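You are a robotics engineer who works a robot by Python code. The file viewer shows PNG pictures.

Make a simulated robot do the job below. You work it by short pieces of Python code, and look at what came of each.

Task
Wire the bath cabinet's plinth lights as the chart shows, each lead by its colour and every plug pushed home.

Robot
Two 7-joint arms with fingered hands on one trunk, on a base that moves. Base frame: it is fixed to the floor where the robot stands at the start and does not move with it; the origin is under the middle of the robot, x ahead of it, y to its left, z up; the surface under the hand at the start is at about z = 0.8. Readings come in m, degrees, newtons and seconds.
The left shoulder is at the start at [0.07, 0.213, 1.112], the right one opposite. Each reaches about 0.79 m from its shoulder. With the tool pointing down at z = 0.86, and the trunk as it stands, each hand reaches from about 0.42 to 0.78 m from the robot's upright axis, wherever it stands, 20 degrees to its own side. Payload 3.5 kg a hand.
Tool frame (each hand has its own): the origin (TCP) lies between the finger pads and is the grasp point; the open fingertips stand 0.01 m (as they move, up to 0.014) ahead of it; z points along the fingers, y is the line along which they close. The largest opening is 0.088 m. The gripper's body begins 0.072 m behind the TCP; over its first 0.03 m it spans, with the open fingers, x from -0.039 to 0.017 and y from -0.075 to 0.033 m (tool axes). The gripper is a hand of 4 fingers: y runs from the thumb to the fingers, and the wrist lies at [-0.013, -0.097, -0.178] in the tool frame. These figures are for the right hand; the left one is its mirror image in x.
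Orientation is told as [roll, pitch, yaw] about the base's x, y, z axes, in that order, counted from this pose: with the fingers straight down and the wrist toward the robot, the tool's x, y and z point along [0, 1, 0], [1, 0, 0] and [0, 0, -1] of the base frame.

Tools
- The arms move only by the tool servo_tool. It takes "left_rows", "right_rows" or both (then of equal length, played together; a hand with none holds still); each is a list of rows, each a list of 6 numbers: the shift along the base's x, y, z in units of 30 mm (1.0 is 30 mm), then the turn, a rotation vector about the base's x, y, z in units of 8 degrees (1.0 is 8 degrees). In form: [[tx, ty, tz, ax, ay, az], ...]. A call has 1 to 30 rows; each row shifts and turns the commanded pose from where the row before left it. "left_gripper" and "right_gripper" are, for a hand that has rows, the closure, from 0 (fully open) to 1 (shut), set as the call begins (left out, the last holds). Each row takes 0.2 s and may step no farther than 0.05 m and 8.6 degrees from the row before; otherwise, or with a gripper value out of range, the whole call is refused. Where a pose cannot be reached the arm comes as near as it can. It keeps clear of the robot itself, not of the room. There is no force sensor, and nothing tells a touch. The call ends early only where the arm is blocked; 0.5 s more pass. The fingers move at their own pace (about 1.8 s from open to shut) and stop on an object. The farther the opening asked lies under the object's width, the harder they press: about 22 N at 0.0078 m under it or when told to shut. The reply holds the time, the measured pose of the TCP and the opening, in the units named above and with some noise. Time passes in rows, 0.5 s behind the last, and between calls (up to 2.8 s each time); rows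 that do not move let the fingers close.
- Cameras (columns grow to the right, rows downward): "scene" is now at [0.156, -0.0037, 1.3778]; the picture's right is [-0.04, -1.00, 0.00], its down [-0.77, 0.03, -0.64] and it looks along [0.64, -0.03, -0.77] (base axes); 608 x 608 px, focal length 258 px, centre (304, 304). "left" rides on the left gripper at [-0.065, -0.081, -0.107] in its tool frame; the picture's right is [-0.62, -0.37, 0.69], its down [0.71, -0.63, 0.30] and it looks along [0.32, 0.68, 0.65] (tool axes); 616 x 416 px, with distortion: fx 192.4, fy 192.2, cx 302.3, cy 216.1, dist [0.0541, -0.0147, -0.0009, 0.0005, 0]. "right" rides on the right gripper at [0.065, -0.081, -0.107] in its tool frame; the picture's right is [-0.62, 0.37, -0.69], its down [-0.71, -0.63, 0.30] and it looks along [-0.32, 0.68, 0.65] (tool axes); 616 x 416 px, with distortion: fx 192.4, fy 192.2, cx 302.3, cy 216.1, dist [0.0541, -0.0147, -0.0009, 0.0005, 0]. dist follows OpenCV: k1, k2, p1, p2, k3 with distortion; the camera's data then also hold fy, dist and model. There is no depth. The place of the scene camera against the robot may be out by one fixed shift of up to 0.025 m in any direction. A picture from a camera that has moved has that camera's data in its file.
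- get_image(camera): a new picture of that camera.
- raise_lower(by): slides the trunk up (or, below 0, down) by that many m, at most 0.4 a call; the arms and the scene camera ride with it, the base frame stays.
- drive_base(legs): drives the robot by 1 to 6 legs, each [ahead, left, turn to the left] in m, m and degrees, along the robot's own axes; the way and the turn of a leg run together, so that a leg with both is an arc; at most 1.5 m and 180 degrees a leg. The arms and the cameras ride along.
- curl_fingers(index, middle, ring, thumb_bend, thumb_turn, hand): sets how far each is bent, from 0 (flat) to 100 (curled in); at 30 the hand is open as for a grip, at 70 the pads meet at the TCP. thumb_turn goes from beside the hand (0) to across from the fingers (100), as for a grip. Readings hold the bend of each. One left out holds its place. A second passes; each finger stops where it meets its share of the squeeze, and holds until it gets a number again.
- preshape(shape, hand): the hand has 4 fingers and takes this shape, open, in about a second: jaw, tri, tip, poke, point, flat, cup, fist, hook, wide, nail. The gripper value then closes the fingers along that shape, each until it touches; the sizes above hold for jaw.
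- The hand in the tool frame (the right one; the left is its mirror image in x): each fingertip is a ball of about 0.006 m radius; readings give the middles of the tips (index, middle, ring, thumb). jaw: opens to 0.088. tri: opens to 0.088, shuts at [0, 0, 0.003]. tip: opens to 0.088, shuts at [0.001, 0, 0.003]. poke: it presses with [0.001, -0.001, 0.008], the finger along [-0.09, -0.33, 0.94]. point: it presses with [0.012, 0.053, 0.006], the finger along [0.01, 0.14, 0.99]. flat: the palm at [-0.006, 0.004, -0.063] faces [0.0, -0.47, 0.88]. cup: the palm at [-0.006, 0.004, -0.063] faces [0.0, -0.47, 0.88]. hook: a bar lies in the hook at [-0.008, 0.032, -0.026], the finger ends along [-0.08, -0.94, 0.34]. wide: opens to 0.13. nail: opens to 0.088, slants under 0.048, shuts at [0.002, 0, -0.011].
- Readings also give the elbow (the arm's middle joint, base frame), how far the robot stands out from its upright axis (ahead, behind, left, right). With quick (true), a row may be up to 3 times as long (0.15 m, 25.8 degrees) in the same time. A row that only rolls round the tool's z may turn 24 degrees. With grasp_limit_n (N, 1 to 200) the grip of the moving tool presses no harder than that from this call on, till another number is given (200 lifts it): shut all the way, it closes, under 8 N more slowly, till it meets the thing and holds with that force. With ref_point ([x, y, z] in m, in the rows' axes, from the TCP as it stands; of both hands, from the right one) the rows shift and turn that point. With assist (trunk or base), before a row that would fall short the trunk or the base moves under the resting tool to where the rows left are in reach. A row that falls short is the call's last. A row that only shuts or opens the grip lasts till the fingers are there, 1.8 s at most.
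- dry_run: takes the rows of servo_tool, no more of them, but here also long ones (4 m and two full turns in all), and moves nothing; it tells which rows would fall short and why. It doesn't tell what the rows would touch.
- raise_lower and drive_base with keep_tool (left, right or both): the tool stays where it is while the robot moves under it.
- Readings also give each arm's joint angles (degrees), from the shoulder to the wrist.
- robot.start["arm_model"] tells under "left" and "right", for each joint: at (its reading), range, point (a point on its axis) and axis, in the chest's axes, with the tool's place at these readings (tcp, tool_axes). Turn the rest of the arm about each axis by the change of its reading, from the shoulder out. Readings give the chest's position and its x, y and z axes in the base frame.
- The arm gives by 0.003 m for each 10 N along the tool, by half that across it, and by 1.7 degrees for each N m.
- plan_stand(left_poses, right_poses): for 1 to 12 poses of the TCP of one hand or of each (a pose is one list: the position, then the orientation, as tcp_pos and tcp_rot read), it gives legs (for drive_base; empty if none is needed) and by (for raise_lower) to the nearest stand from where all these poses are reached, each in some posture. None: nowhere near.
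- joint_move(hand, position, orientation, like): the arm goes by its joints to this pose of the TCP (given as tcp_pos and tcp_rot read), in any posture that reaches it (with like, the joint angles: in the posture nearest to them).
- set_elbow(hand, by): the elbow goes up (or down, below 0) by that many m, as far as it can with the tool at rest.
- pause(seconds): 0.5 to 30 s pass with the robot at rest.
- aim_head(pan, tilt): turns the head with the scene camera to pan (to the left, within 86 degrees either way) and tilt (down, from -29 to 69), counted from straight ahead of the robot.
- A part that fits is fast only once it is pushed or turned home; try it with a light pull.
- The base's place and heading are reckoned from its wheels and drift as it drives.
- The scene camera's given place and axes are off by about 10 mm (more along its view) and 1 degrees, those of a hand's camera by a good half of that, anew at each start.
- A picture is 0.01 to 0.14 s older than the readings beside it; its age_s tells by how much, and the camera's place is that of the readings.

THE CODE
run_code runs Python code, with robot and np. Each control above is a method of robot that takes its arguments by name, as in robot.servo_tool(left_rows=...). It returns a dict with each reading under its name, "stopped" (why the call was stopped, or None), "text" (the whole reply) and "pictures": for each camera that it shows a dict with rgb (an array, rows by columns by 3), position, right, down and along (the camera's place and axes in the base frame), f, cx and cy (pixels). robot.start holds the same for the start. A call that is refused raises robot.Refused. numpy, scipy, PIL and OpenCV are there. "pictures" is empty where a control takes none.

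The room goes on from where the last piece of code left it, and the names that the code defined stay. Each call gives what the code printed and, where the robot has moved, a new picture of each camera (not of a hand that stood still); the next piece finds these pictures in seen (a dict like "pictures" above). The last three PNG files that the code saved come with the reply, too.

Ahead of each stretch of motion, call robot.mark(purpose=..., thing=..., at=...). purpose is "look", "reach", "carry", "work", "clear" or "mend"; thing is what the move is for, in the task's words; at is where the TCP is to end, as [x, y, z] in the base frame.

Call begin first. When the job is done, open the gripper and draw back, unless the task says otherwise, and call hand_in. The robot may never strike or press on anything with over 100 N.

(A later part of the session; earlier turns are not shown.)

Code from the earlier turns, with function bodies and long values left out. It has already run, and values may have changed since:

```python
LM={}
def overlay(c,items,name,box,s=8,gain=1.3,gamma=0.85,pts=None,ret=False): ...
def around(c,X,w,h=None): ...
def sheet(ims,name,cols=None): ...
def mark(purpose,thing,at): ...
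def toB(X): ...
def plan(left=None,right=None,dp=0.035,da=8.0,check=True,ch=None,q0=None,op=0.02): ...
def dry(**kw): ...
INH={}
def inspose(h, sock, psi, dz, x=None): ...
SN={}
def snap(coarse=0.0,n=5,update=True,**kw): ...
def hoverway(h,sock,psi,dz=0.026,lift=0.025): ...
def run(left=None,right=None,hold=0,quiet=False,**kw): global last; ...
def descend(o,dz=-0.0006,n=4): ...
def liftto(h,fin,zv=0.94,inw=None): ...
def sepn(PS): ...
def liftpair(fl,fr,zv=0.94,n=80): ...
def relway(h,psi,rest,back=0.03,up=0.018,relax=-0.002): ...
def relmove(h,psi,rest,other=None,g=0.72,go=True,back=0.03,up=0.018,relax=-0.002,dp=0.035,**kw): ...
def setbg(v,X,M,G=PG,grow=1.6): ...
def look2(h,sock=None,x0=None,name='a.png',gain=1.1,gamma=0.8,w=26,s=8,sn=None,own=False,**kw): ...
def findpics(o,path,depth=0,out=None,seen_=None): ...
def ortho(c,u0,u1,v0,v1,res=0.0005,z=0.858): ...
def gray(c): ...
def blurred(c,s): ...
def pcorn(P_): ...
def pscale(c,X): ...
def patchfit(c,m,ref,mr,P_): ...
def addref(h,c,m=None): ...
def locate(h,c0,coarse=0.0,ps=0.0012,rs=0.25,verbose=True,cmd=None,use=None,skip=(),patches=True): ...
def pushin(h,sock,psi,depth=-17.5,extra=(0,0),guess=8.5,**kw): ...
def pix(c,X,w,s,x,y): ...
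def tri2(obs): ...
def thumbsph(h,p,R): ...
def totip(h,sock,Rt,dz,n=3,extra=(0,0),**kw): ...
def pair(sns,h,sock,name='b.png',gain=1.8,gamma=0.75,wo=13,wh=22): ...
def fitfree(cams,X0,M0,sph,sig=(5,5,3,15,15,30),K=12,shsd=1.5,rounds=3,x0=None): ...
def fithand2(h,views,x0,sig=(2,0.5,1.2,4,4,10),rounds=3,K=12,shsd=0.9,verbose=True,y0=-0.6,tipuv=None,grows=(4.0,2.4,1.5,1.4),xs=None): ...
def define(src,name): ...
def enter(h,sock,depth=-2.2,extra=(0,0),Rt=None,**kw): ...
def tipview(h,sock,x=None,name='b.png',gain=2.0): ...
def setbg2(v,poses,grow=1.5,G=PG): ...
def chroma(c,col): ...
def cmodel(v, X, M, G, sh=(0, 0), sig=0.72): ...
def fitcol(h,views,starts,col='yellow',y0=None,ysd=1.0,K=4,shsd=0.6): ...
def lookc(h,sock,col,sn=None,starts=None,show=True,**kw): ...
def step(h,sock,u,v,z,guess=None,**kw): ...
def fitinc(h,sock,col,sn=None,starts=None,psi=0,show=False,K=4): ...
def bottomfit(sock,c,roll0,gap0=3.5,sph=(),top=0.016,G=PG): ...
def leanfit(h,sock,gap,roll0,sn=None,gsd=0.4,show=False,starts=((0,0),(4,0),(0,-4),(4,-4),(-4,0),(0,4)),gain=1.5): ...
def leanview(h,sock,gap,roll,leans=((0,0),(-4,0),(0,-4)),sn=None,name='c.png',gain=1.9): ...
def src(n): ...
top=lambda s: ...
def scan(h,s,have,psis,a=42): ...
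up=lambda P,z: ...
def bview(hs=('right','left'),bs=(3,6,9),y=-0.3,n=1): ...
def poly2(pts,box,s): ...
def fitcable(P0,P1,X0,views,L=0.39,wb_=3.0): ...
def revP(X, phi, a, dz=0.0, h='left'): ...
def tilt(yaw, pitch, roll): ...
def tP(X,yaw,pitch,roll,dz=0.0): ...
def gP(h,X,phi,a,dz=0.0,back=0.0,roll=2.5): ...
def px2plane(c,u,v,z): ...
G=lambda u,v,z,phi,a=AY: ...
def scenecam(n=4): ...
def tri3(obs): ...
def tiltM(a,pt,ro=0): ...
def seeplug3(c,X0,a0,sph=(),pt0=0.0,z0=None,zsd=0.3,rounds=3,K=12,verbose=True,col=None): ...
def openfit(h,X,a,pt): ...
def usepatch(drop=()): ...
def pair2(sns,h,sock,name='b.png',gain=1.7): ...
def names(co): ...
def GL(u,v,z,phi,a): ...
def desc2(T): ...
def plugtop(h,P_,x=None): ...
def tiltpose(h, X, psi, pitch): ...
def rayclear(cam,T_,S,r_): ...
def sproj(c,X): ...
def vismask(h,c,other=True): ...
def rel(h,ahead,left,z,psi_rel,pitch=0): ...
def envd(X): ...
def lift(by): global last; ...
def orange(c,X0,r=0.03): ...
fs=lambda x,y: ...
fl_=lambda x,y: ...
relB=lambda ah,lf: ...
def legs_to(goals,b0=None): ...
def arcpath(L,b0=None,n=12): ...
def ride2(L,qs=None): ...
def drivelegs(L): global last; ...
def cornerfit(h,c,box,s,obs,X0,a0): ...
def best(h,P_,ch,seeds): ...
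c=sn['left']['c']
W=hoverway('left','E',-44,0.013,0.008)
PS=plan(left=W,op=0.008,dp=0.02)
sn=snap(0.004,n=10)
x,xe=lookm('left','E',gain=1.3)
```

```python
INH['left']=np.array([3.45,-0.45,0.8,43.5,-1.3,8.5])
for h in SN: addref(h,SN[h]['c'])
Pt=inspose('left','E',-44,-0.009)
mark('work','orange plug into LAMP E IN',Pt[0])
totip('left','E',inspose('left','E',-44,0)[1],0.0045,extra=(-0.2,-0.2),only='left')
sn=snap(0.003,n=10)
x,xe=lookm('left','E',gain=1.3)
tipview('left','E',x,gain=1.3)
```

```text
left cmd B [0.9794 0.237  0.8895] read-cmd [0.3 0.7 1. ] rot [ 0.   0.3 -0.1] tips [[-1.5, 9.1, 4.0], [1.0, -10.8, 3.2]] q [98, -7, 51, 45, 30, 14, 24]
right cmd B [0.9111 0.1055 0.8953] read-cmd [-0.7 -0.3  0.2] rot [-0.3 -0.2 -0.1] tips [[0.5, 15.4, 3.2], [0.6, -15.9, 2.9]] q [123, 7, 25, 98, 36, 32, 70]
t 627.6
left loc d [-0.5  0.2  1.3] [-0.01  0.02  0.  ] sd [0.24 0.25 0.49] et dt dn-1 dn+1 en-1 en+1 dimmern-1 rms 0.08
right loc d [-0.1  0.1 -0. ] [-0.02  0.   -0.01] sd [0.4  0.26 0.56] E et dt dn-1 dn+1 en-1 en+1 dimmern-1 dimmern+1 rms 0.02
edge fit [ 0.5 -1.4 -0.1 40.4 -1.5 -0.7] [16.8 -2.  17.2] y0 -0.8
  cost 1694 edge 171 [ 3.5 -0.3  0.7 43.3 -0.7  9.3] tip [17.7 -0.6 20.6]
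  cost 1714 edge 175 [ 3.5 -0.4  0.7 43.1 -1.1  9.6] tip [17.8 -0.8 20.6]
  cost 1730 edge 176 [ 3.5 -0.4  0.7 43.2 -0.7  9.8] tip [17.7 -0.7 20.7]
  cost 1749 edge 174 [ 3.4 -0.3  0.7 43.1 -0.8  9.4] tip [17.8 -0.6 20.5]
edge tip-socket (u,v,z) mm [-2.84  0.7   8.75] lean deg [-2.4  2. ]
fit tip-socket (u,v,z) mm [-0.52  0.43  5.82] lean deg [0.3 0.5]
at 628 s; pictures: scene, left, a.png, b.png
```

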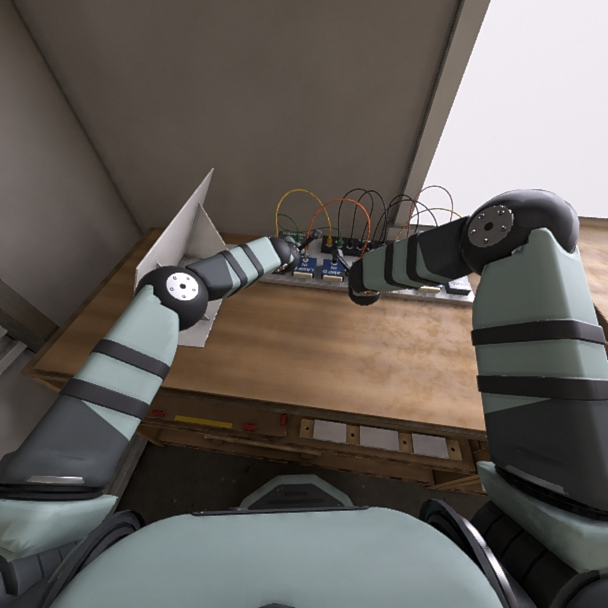

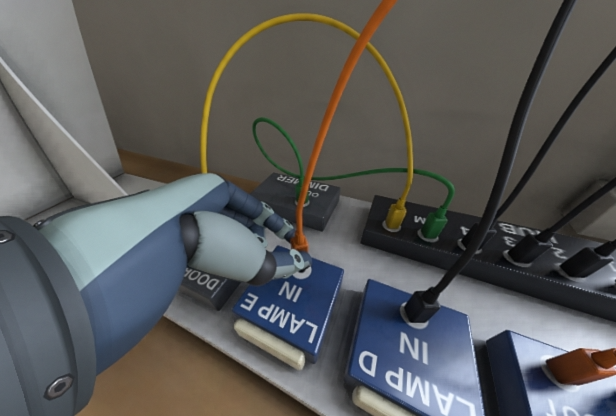

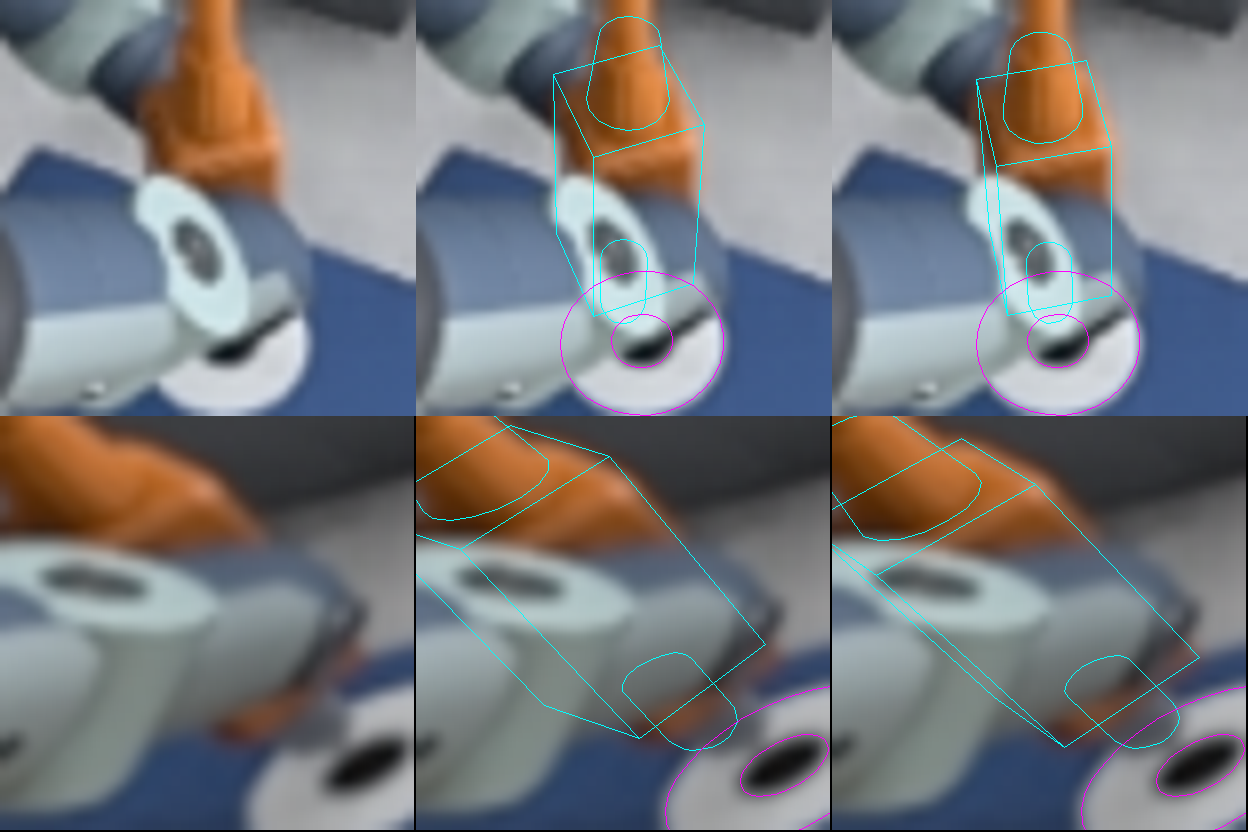

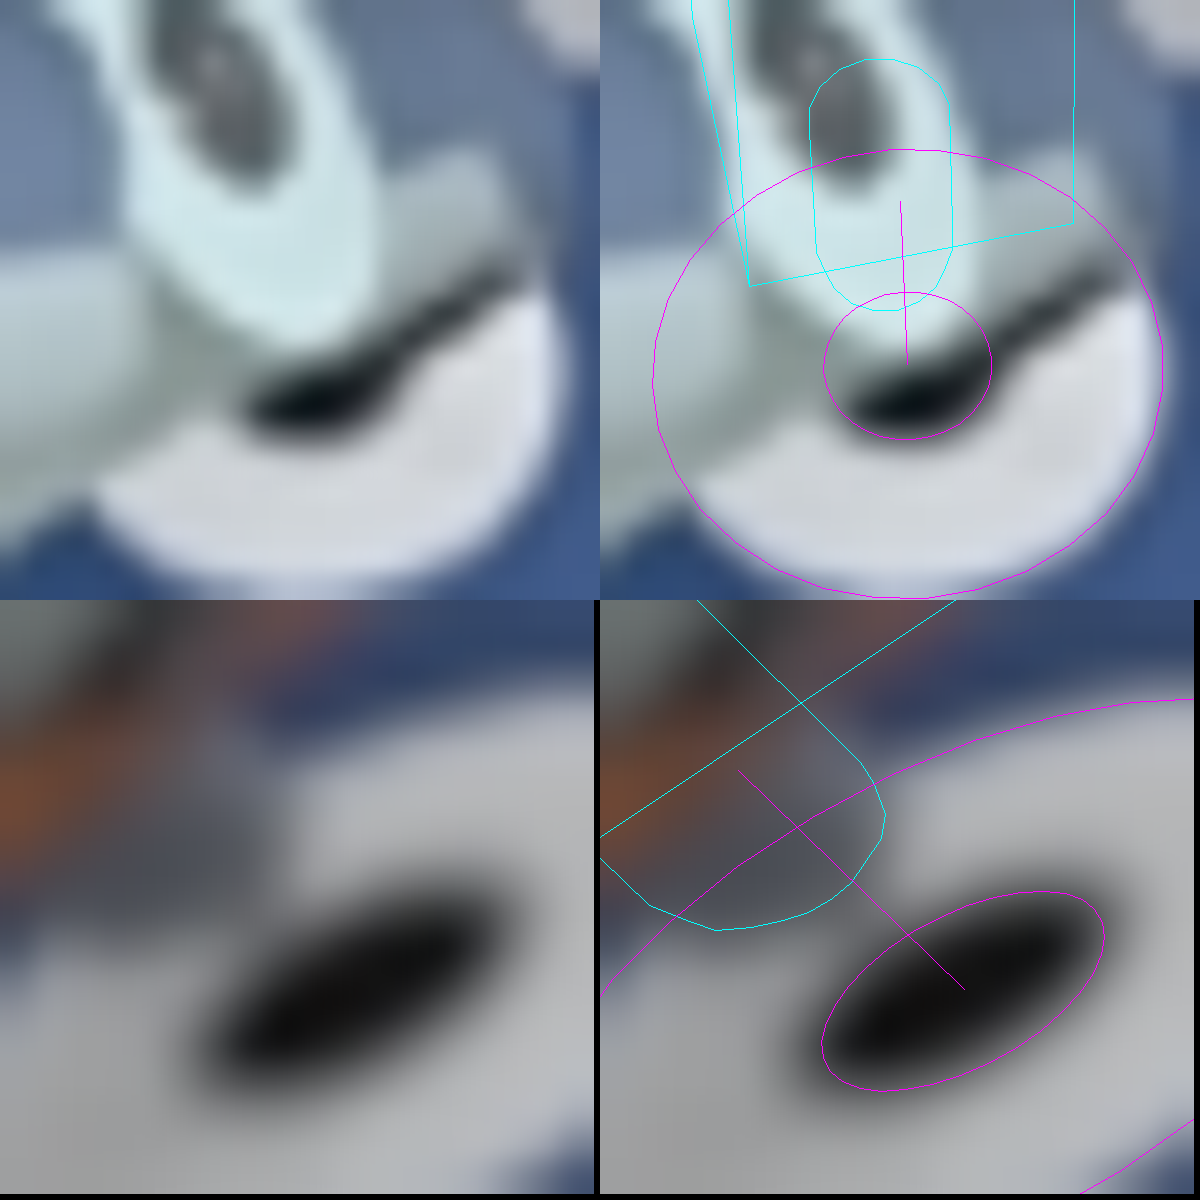

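```python
INH['left']=np.array([3.45,-0.35,0.85,43.4,-0.9,9.0])
snA=enter('left','E',-3.4,extra=(-0.1,-0.2),only='left')
tipview('left','E',gain=1.3)
leanview('left','E',8.5,-44+90,leans=((0,0),(3,-3),(-3,-3)),gain=1.4)
```

```text
t 628.6
from tip [-0.5  0.2  5.8] cmd tcp [-2.1  2.1 23.6] true [-2.2  2.8 25.4] lag [-0.1  0.7  1.8] tip if rigid [-0.2  0.5 -1.6] marks ['et', 'dt', 'dn-1', 'dn+1', 'en-1', 'en+1'] [[-1.5, 9.1, 4.0], [-0.1, -10.7, 2.9]] t 628.6
at 629 s; pictures: scene, left, b.png, c.png
```

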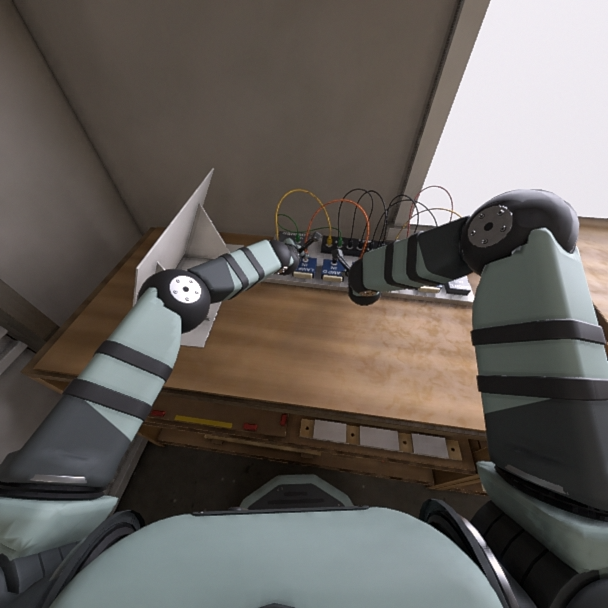

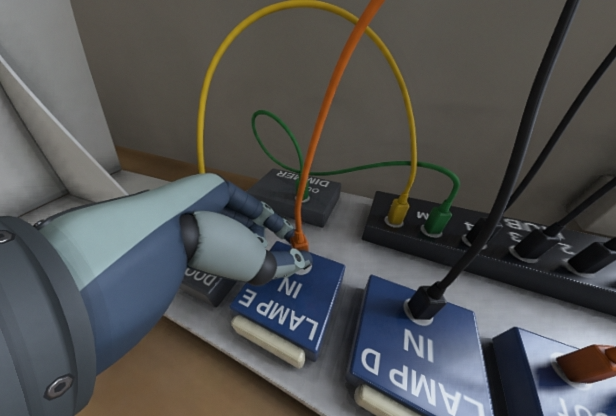

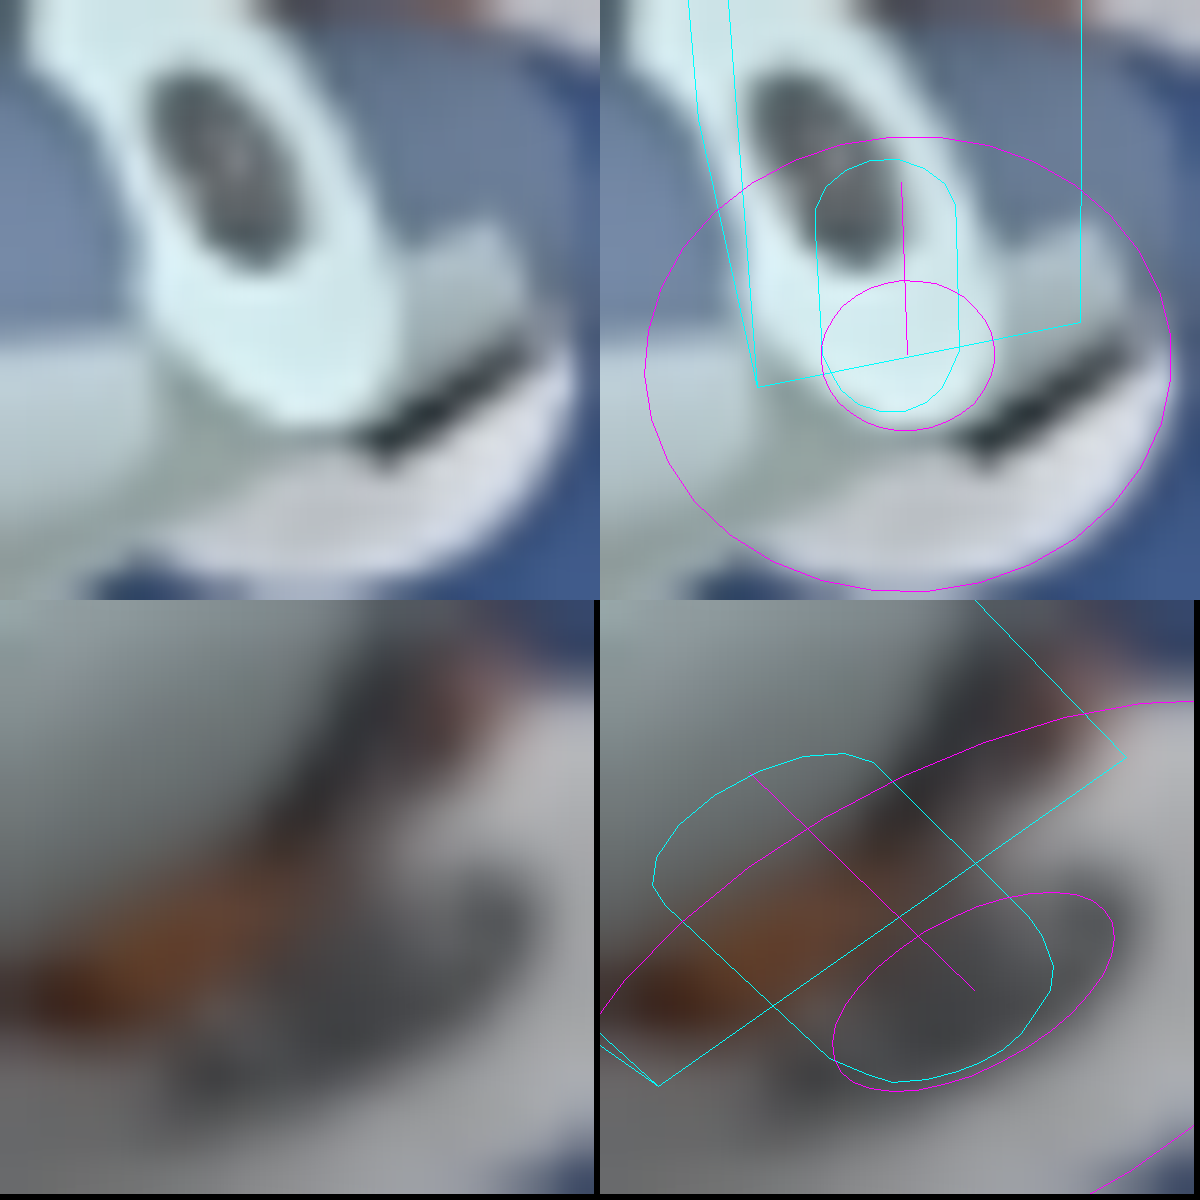

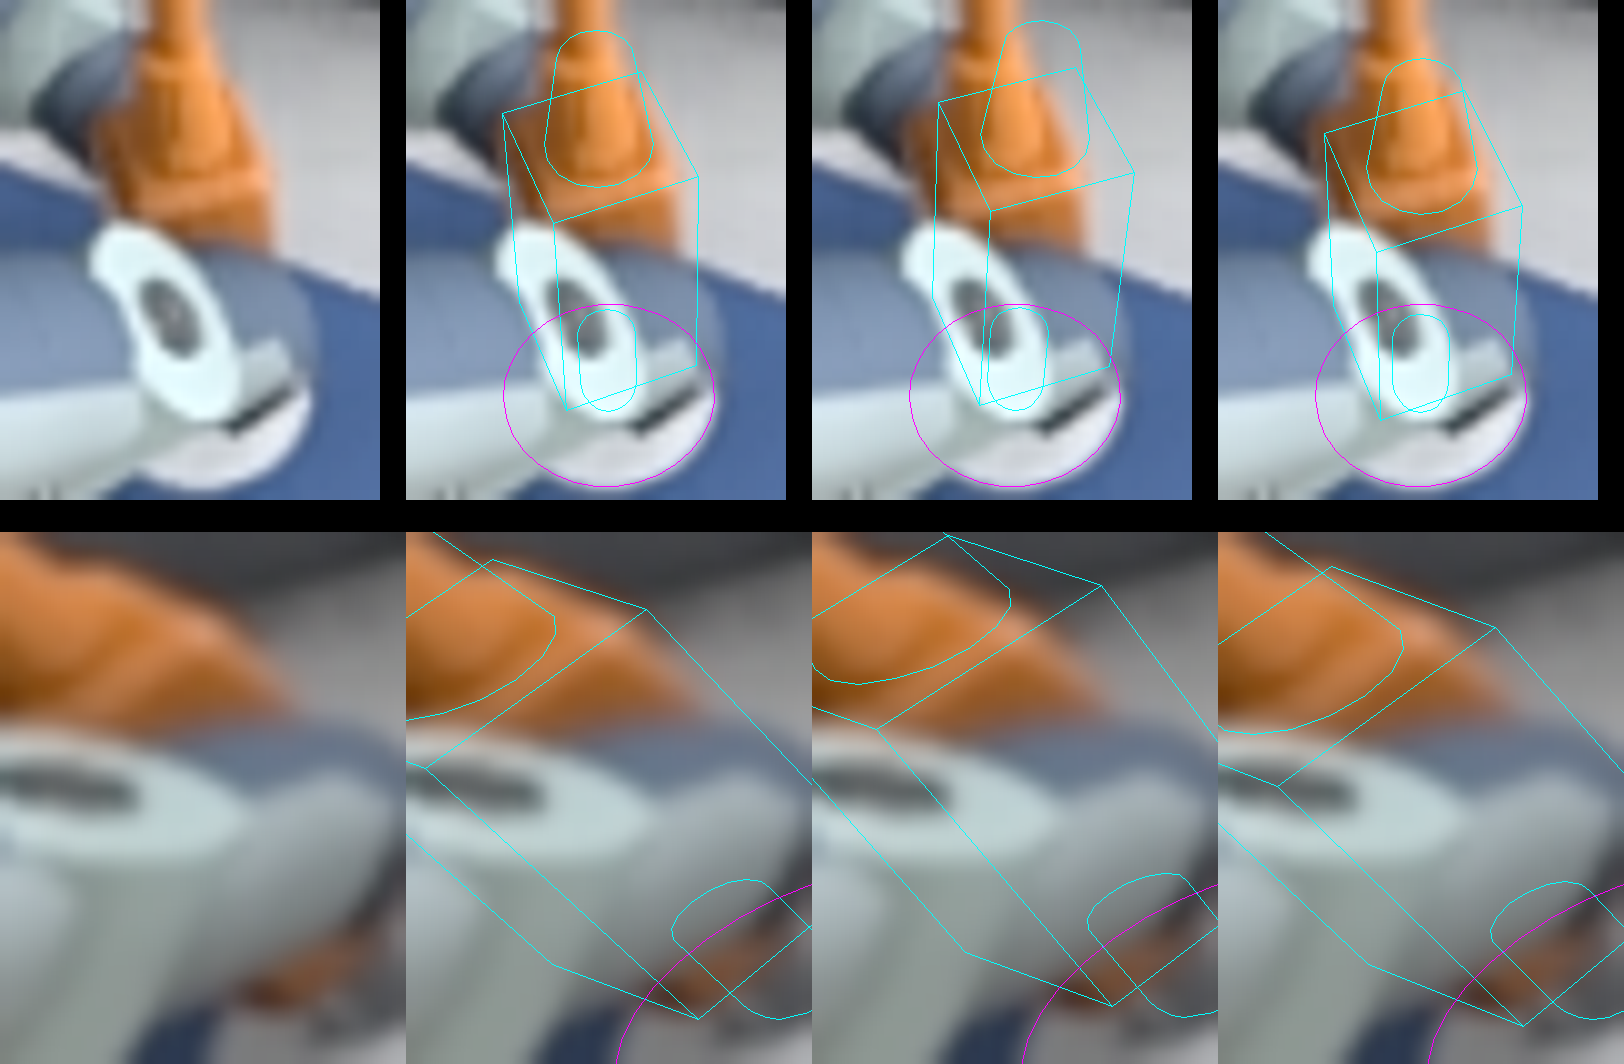

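```python
snB=step('left','E',-0.7,-1.4,-3.8,only='left',left_gripper=1,grasp_limit_n=16)
leanview('left','E',6.5,-44+90-8,leans=((0,0),(3,3),(0,4)),gain=1.4)
pair2([snA,snB],'left','E',gain=1.4)
```

```text
t 629.6
cmd tcp [-2.8  0.7 19.8] true [-3.2  1.4 23. ] lag [-0.4  0.7  3.2] 6 marks [[-0.7, 7.3, 2.3], [1.7, -10.8, 2.8]] t 629.6
at 630 s; pictures: scene, c.png, b.png
```

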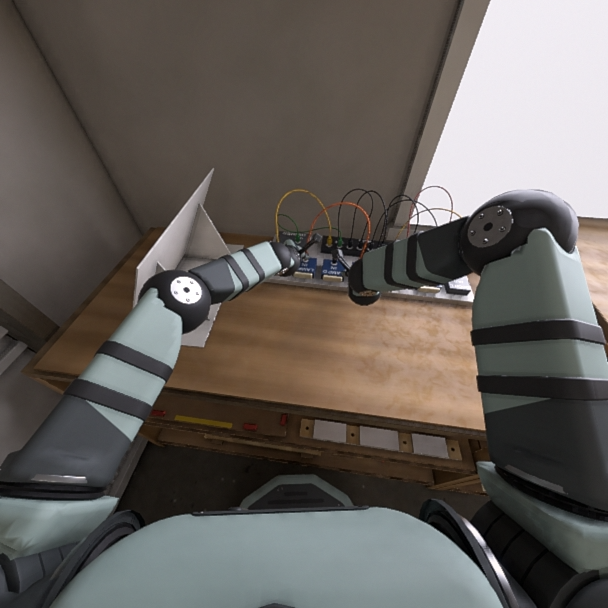

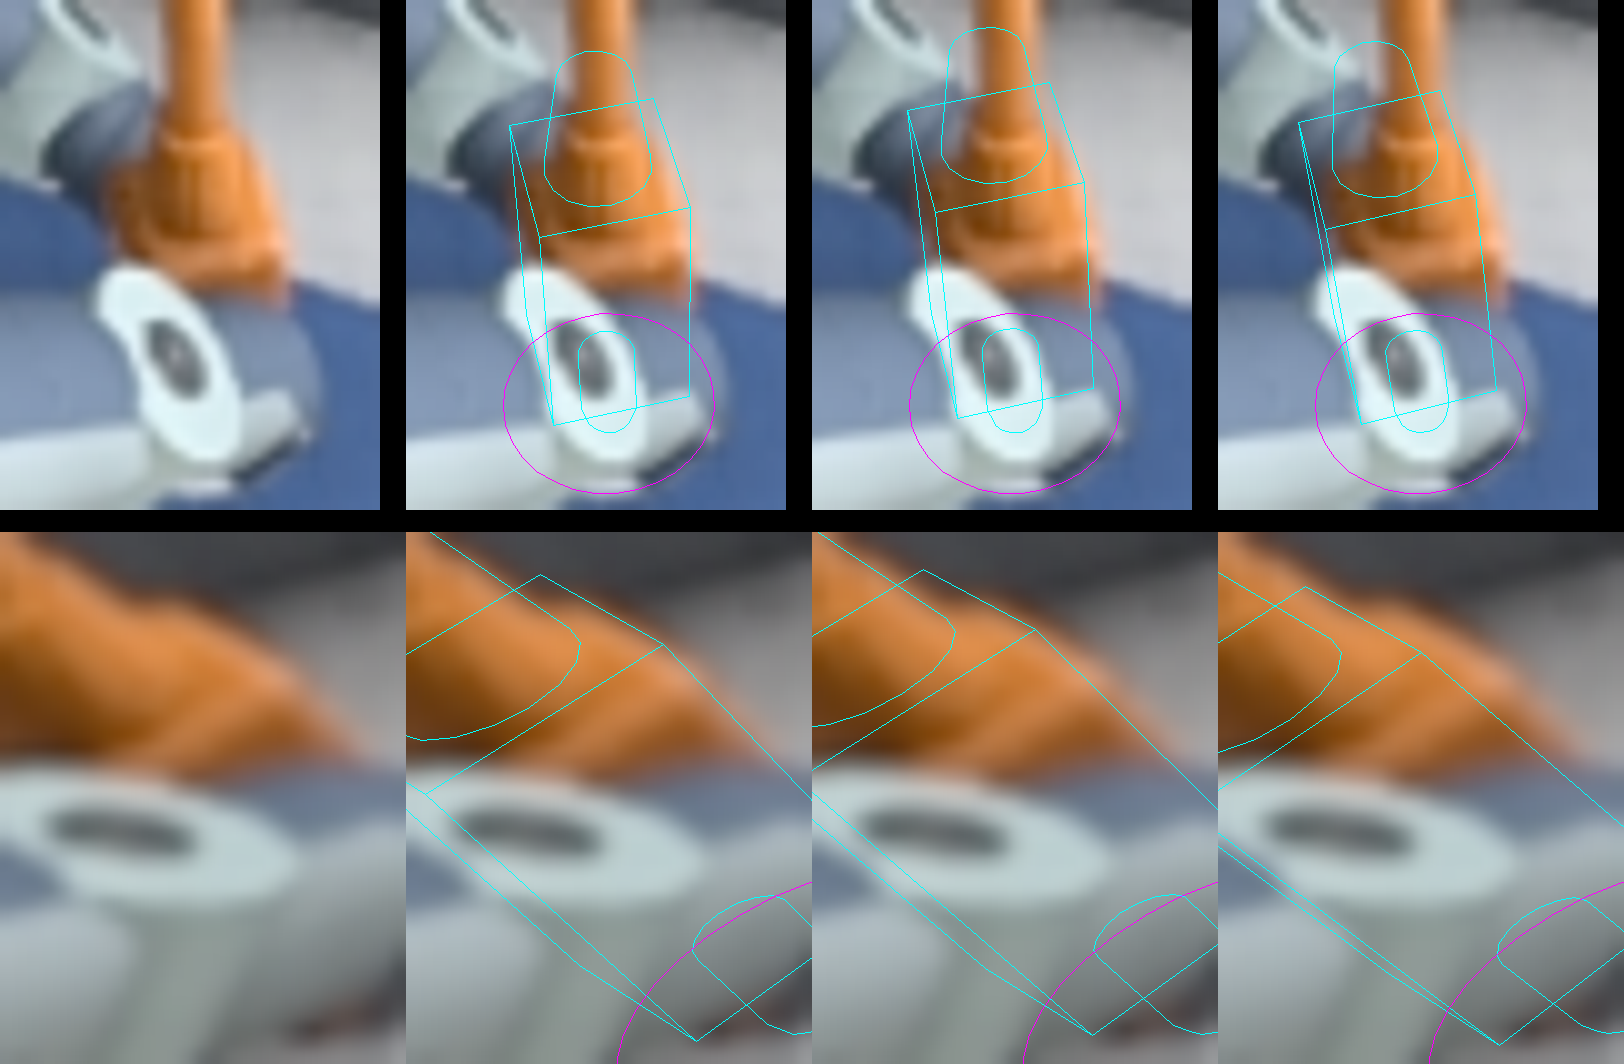

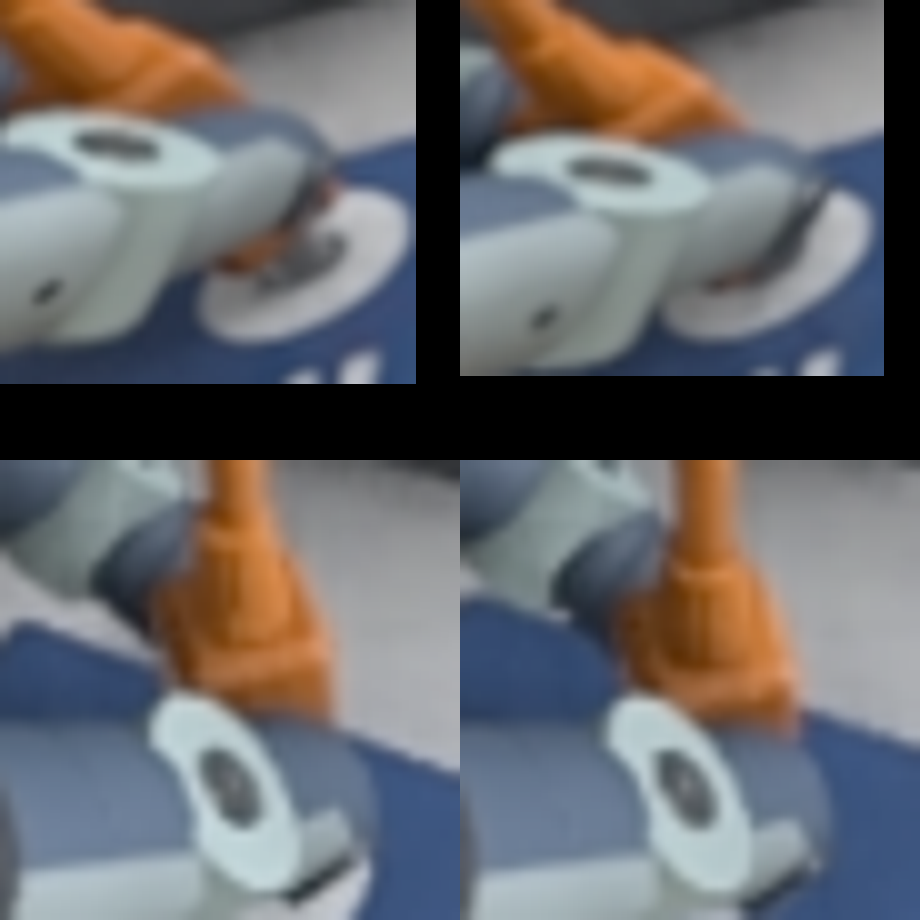

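```python
leanview('left','E',5.5,-44+90-10,leans=((-3,0),(-6,0),(-6,-2)),gain=1.4)
x,xe=lookm('left','E',gain=1.3)
```

```text
edge fit [ 2.3 -1.   0.6 41.9 -2.3  4.8] [17.3 -1.9 19.4] y0 -1.8
  cost 1989 edge 184 [ 3.2 -1.3  1.  45.4  1.2 11. ] tip [16.6 -0.8 21.3]
  cost 2018 edge 187 [ 3.3 -1.3  0.9 44.7  0.2 11.1] tip [17.1 -1.2 21.1]
  cost 2019 edge 188 [ 3.6 -1.3  0.8 44.3 -0.2 11.3] tip [17.3 -1.4 21.1]
  cost 2050 edge 187 [ 3.4 -1.4  0.8 44.7 -0.2 11.1] tip [17.1 -1.5 21.1]
edge tip-socket (u,v,z) mm [-2.73 -1.15 -2.91] lean deg [-2.   0.2]
fit tip-socket (u,v,z) mm [-0.58 -1.59 -3.72] lean deg [2.9 0.1]
at 630 s; pictures: c.png, a.png
```

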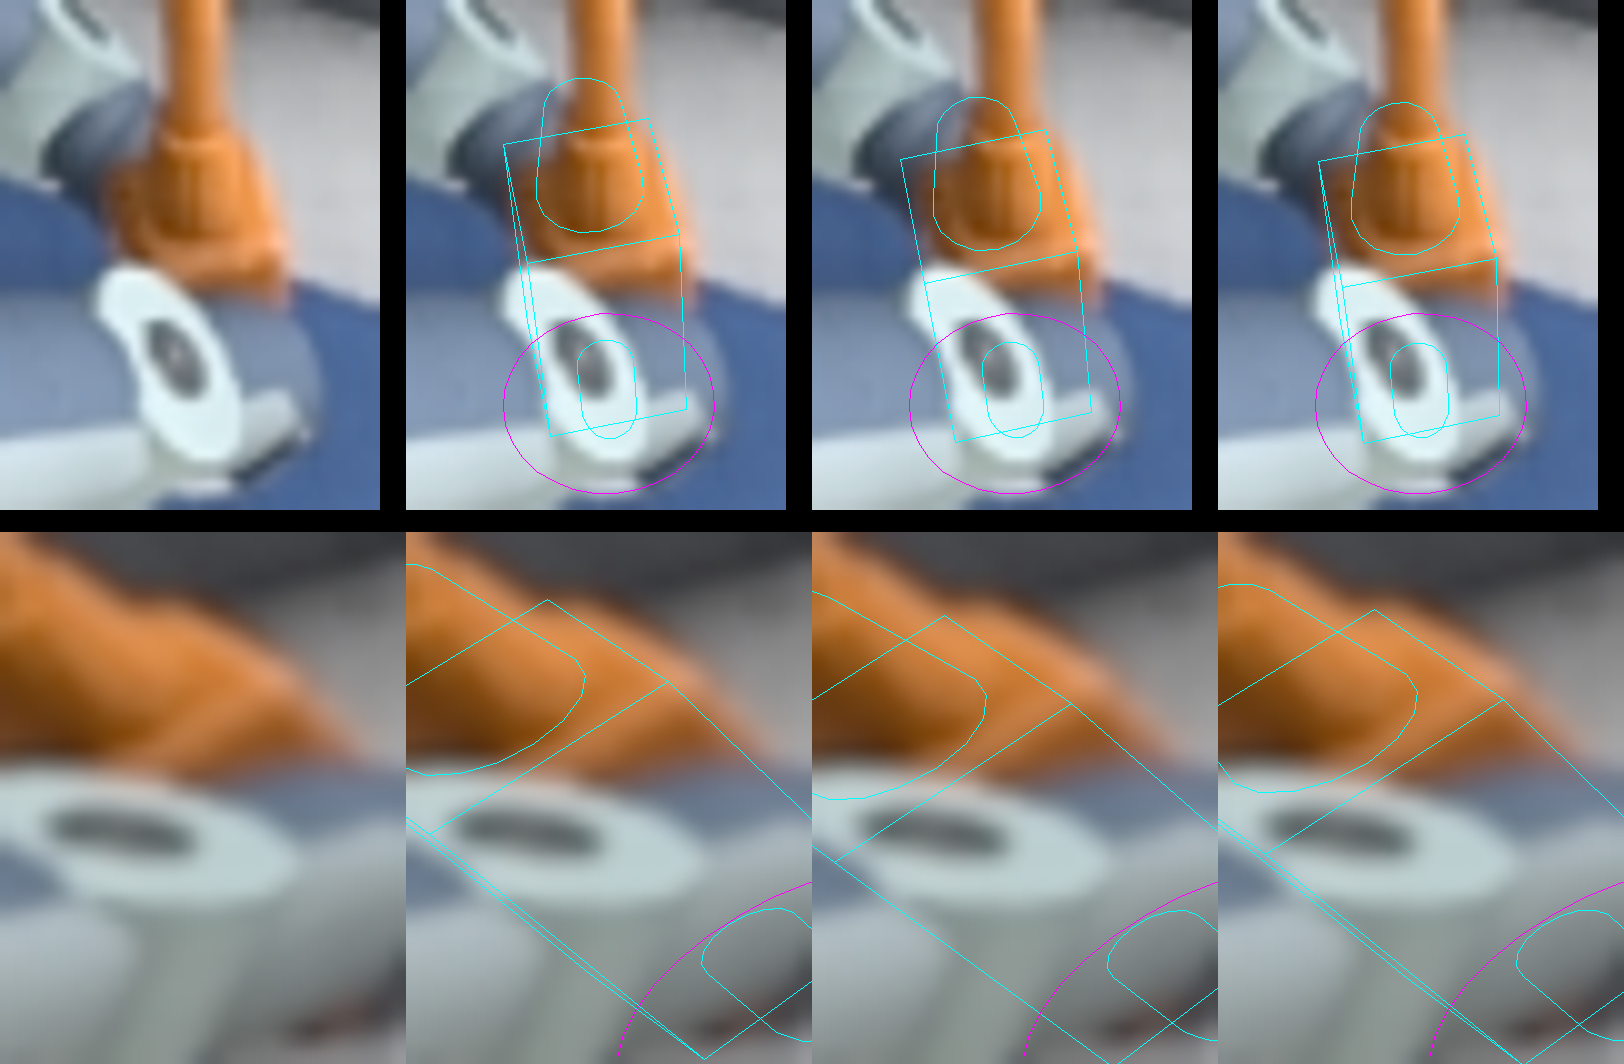

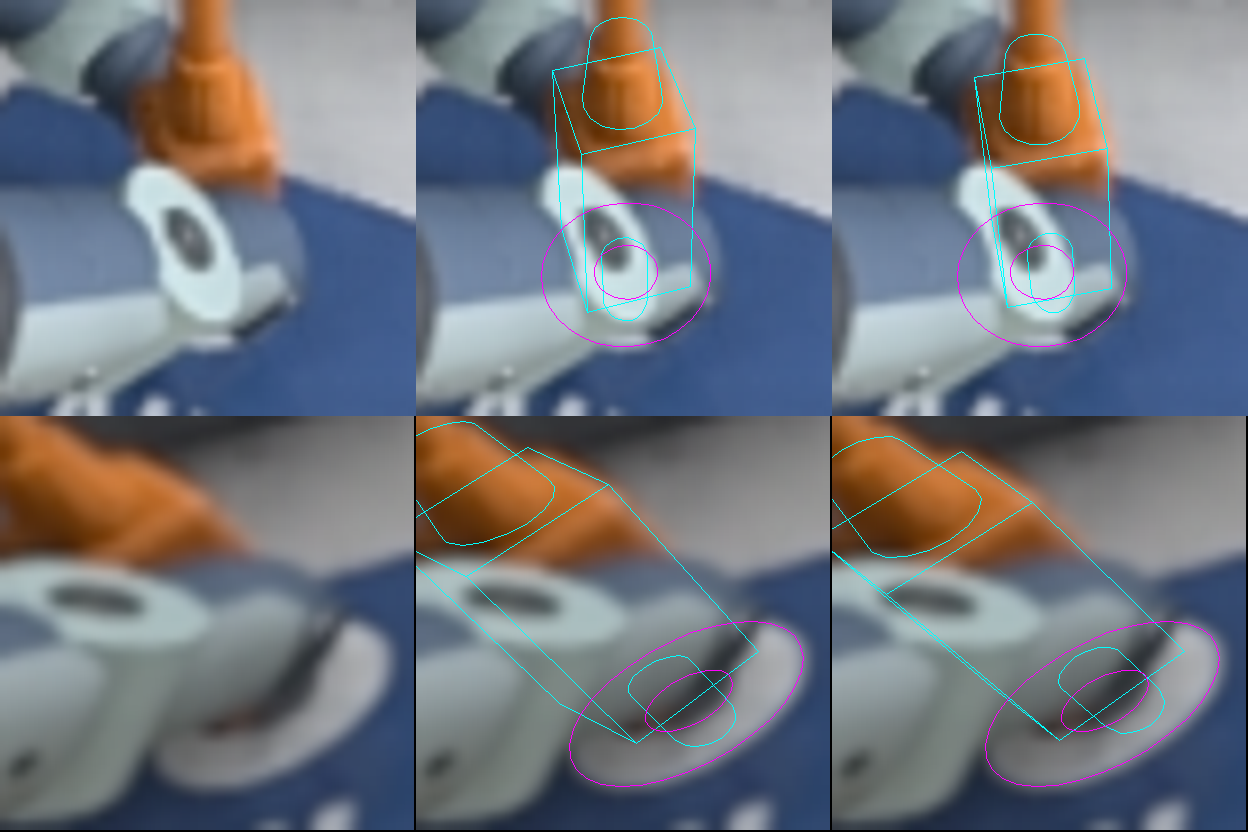

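```python
snC=stroke('left','E',0.6,0.8,-7.0,guess=-4.0,grip=22)
leanview('left','E',2.5,-44+90-10,leans=((0,0),(-3,-3),(3,3)),gain=1.4)
pair2([snA,snB,snC],'left','E',gain=1.4)
```

```text
t 631.0
cmd tcp [-2.2  1.5 12.8] true [-2.3  2.9 17.4] lag [-0.1  1.4  4.6] 7 marks [[-0.7, 7.3, 2.3], [-0.1, -11.1, 2.9]] t 631.0
at 631 s; pictures: scene, left, c.png, b.png
```

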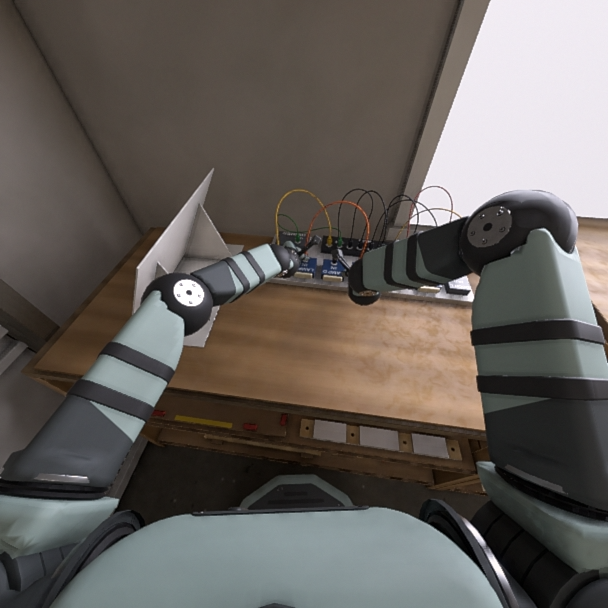

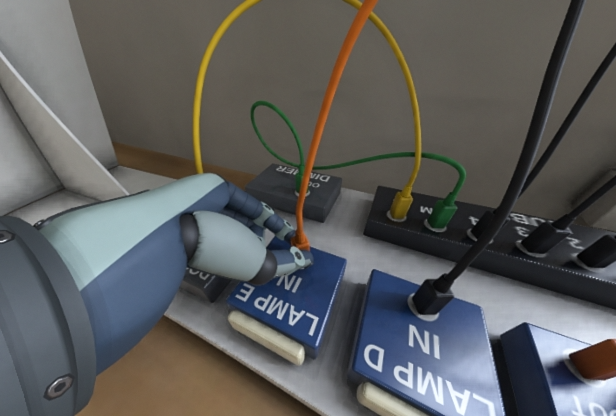

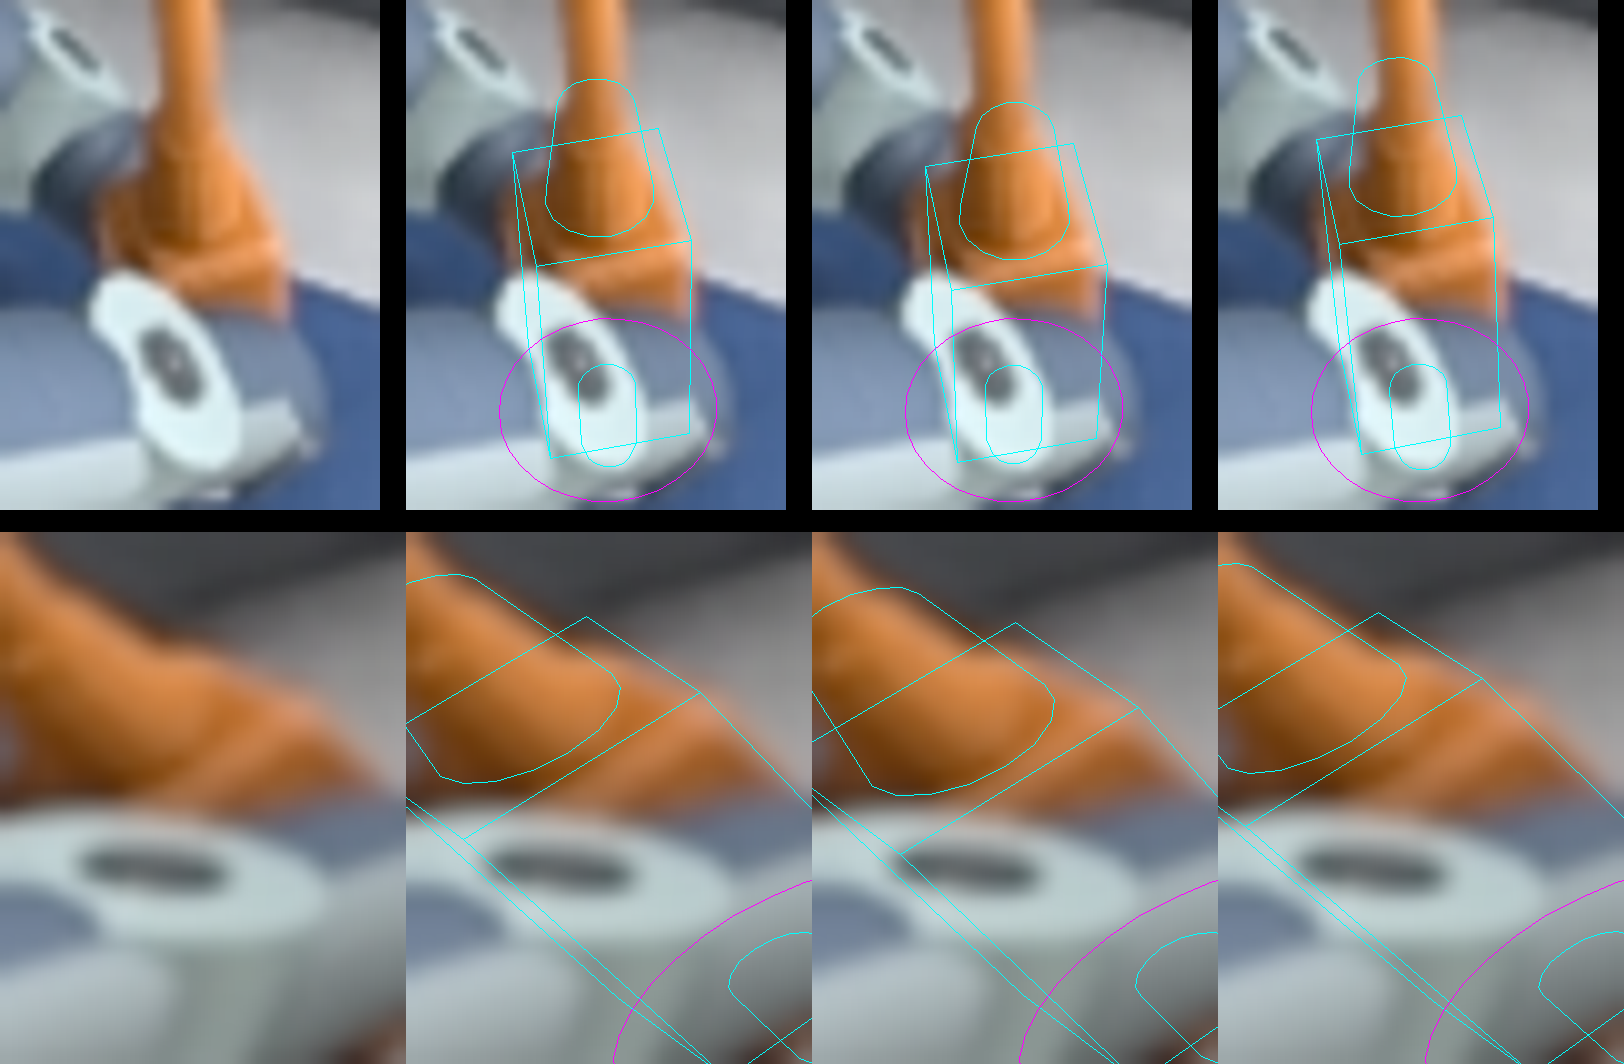

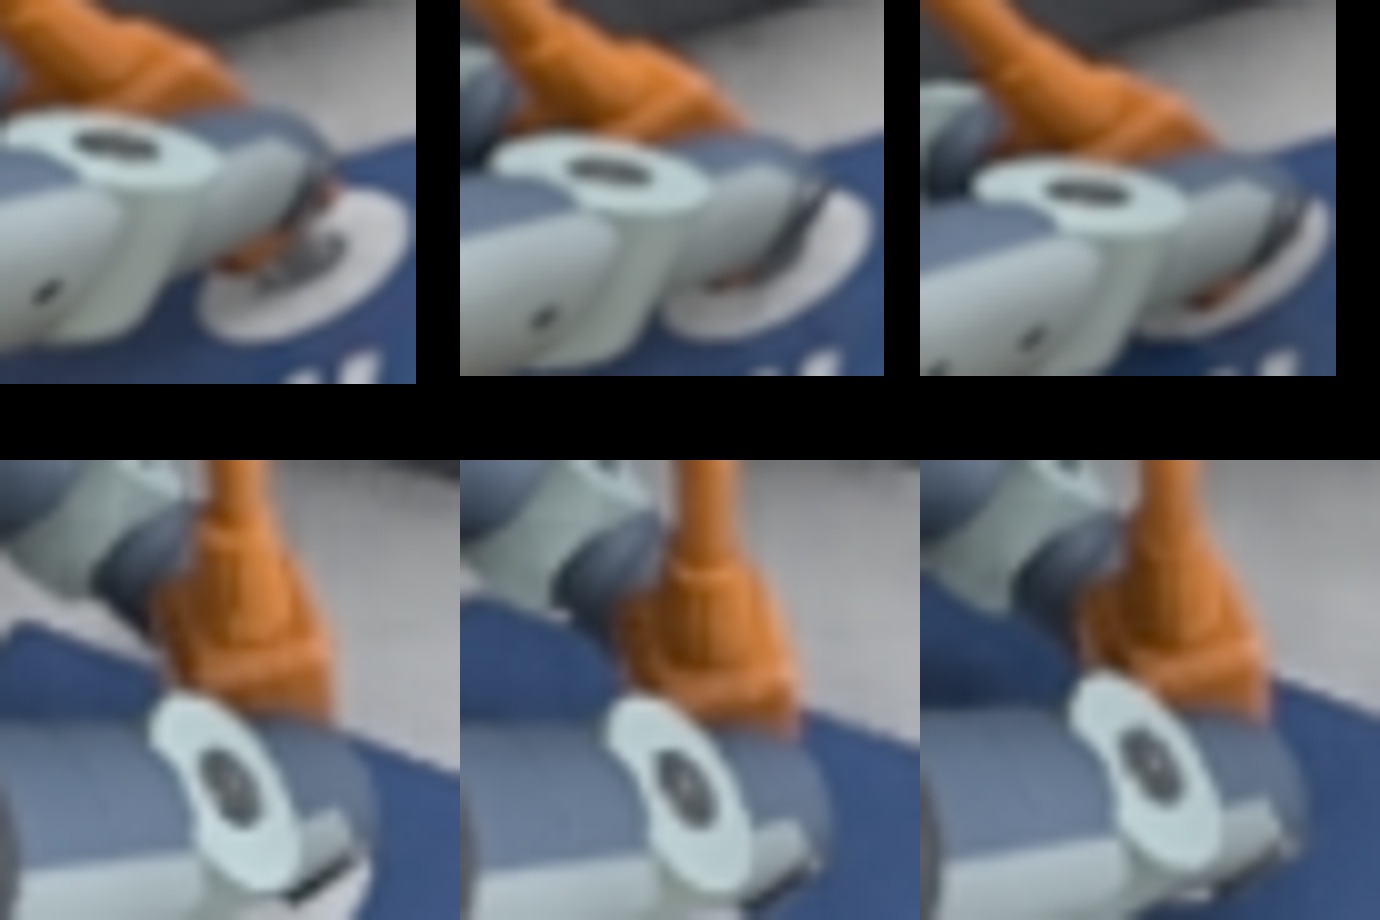

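```python
snD=step('left','E',-0.9,-1.4,-5.8,guess=-0.8,only='left')
leanview('left','E',1.0,-44+90-10,leans=((0,0),),gain=1.4)
pair2([snB,snC,snD],'left','E',gain=1.4)
```

```text
t 631.8
cmd tcp [-3.1  0.1  7. ] true [-2.5  2.3 16.5] lag [0.6 2.2 9.5] 7 marks [[-0.7, 7.3, 2.3], [-1.3, -10.6, 2.8]] t 631.8
at 632 s; pictures: scene, c.png, b.png
```

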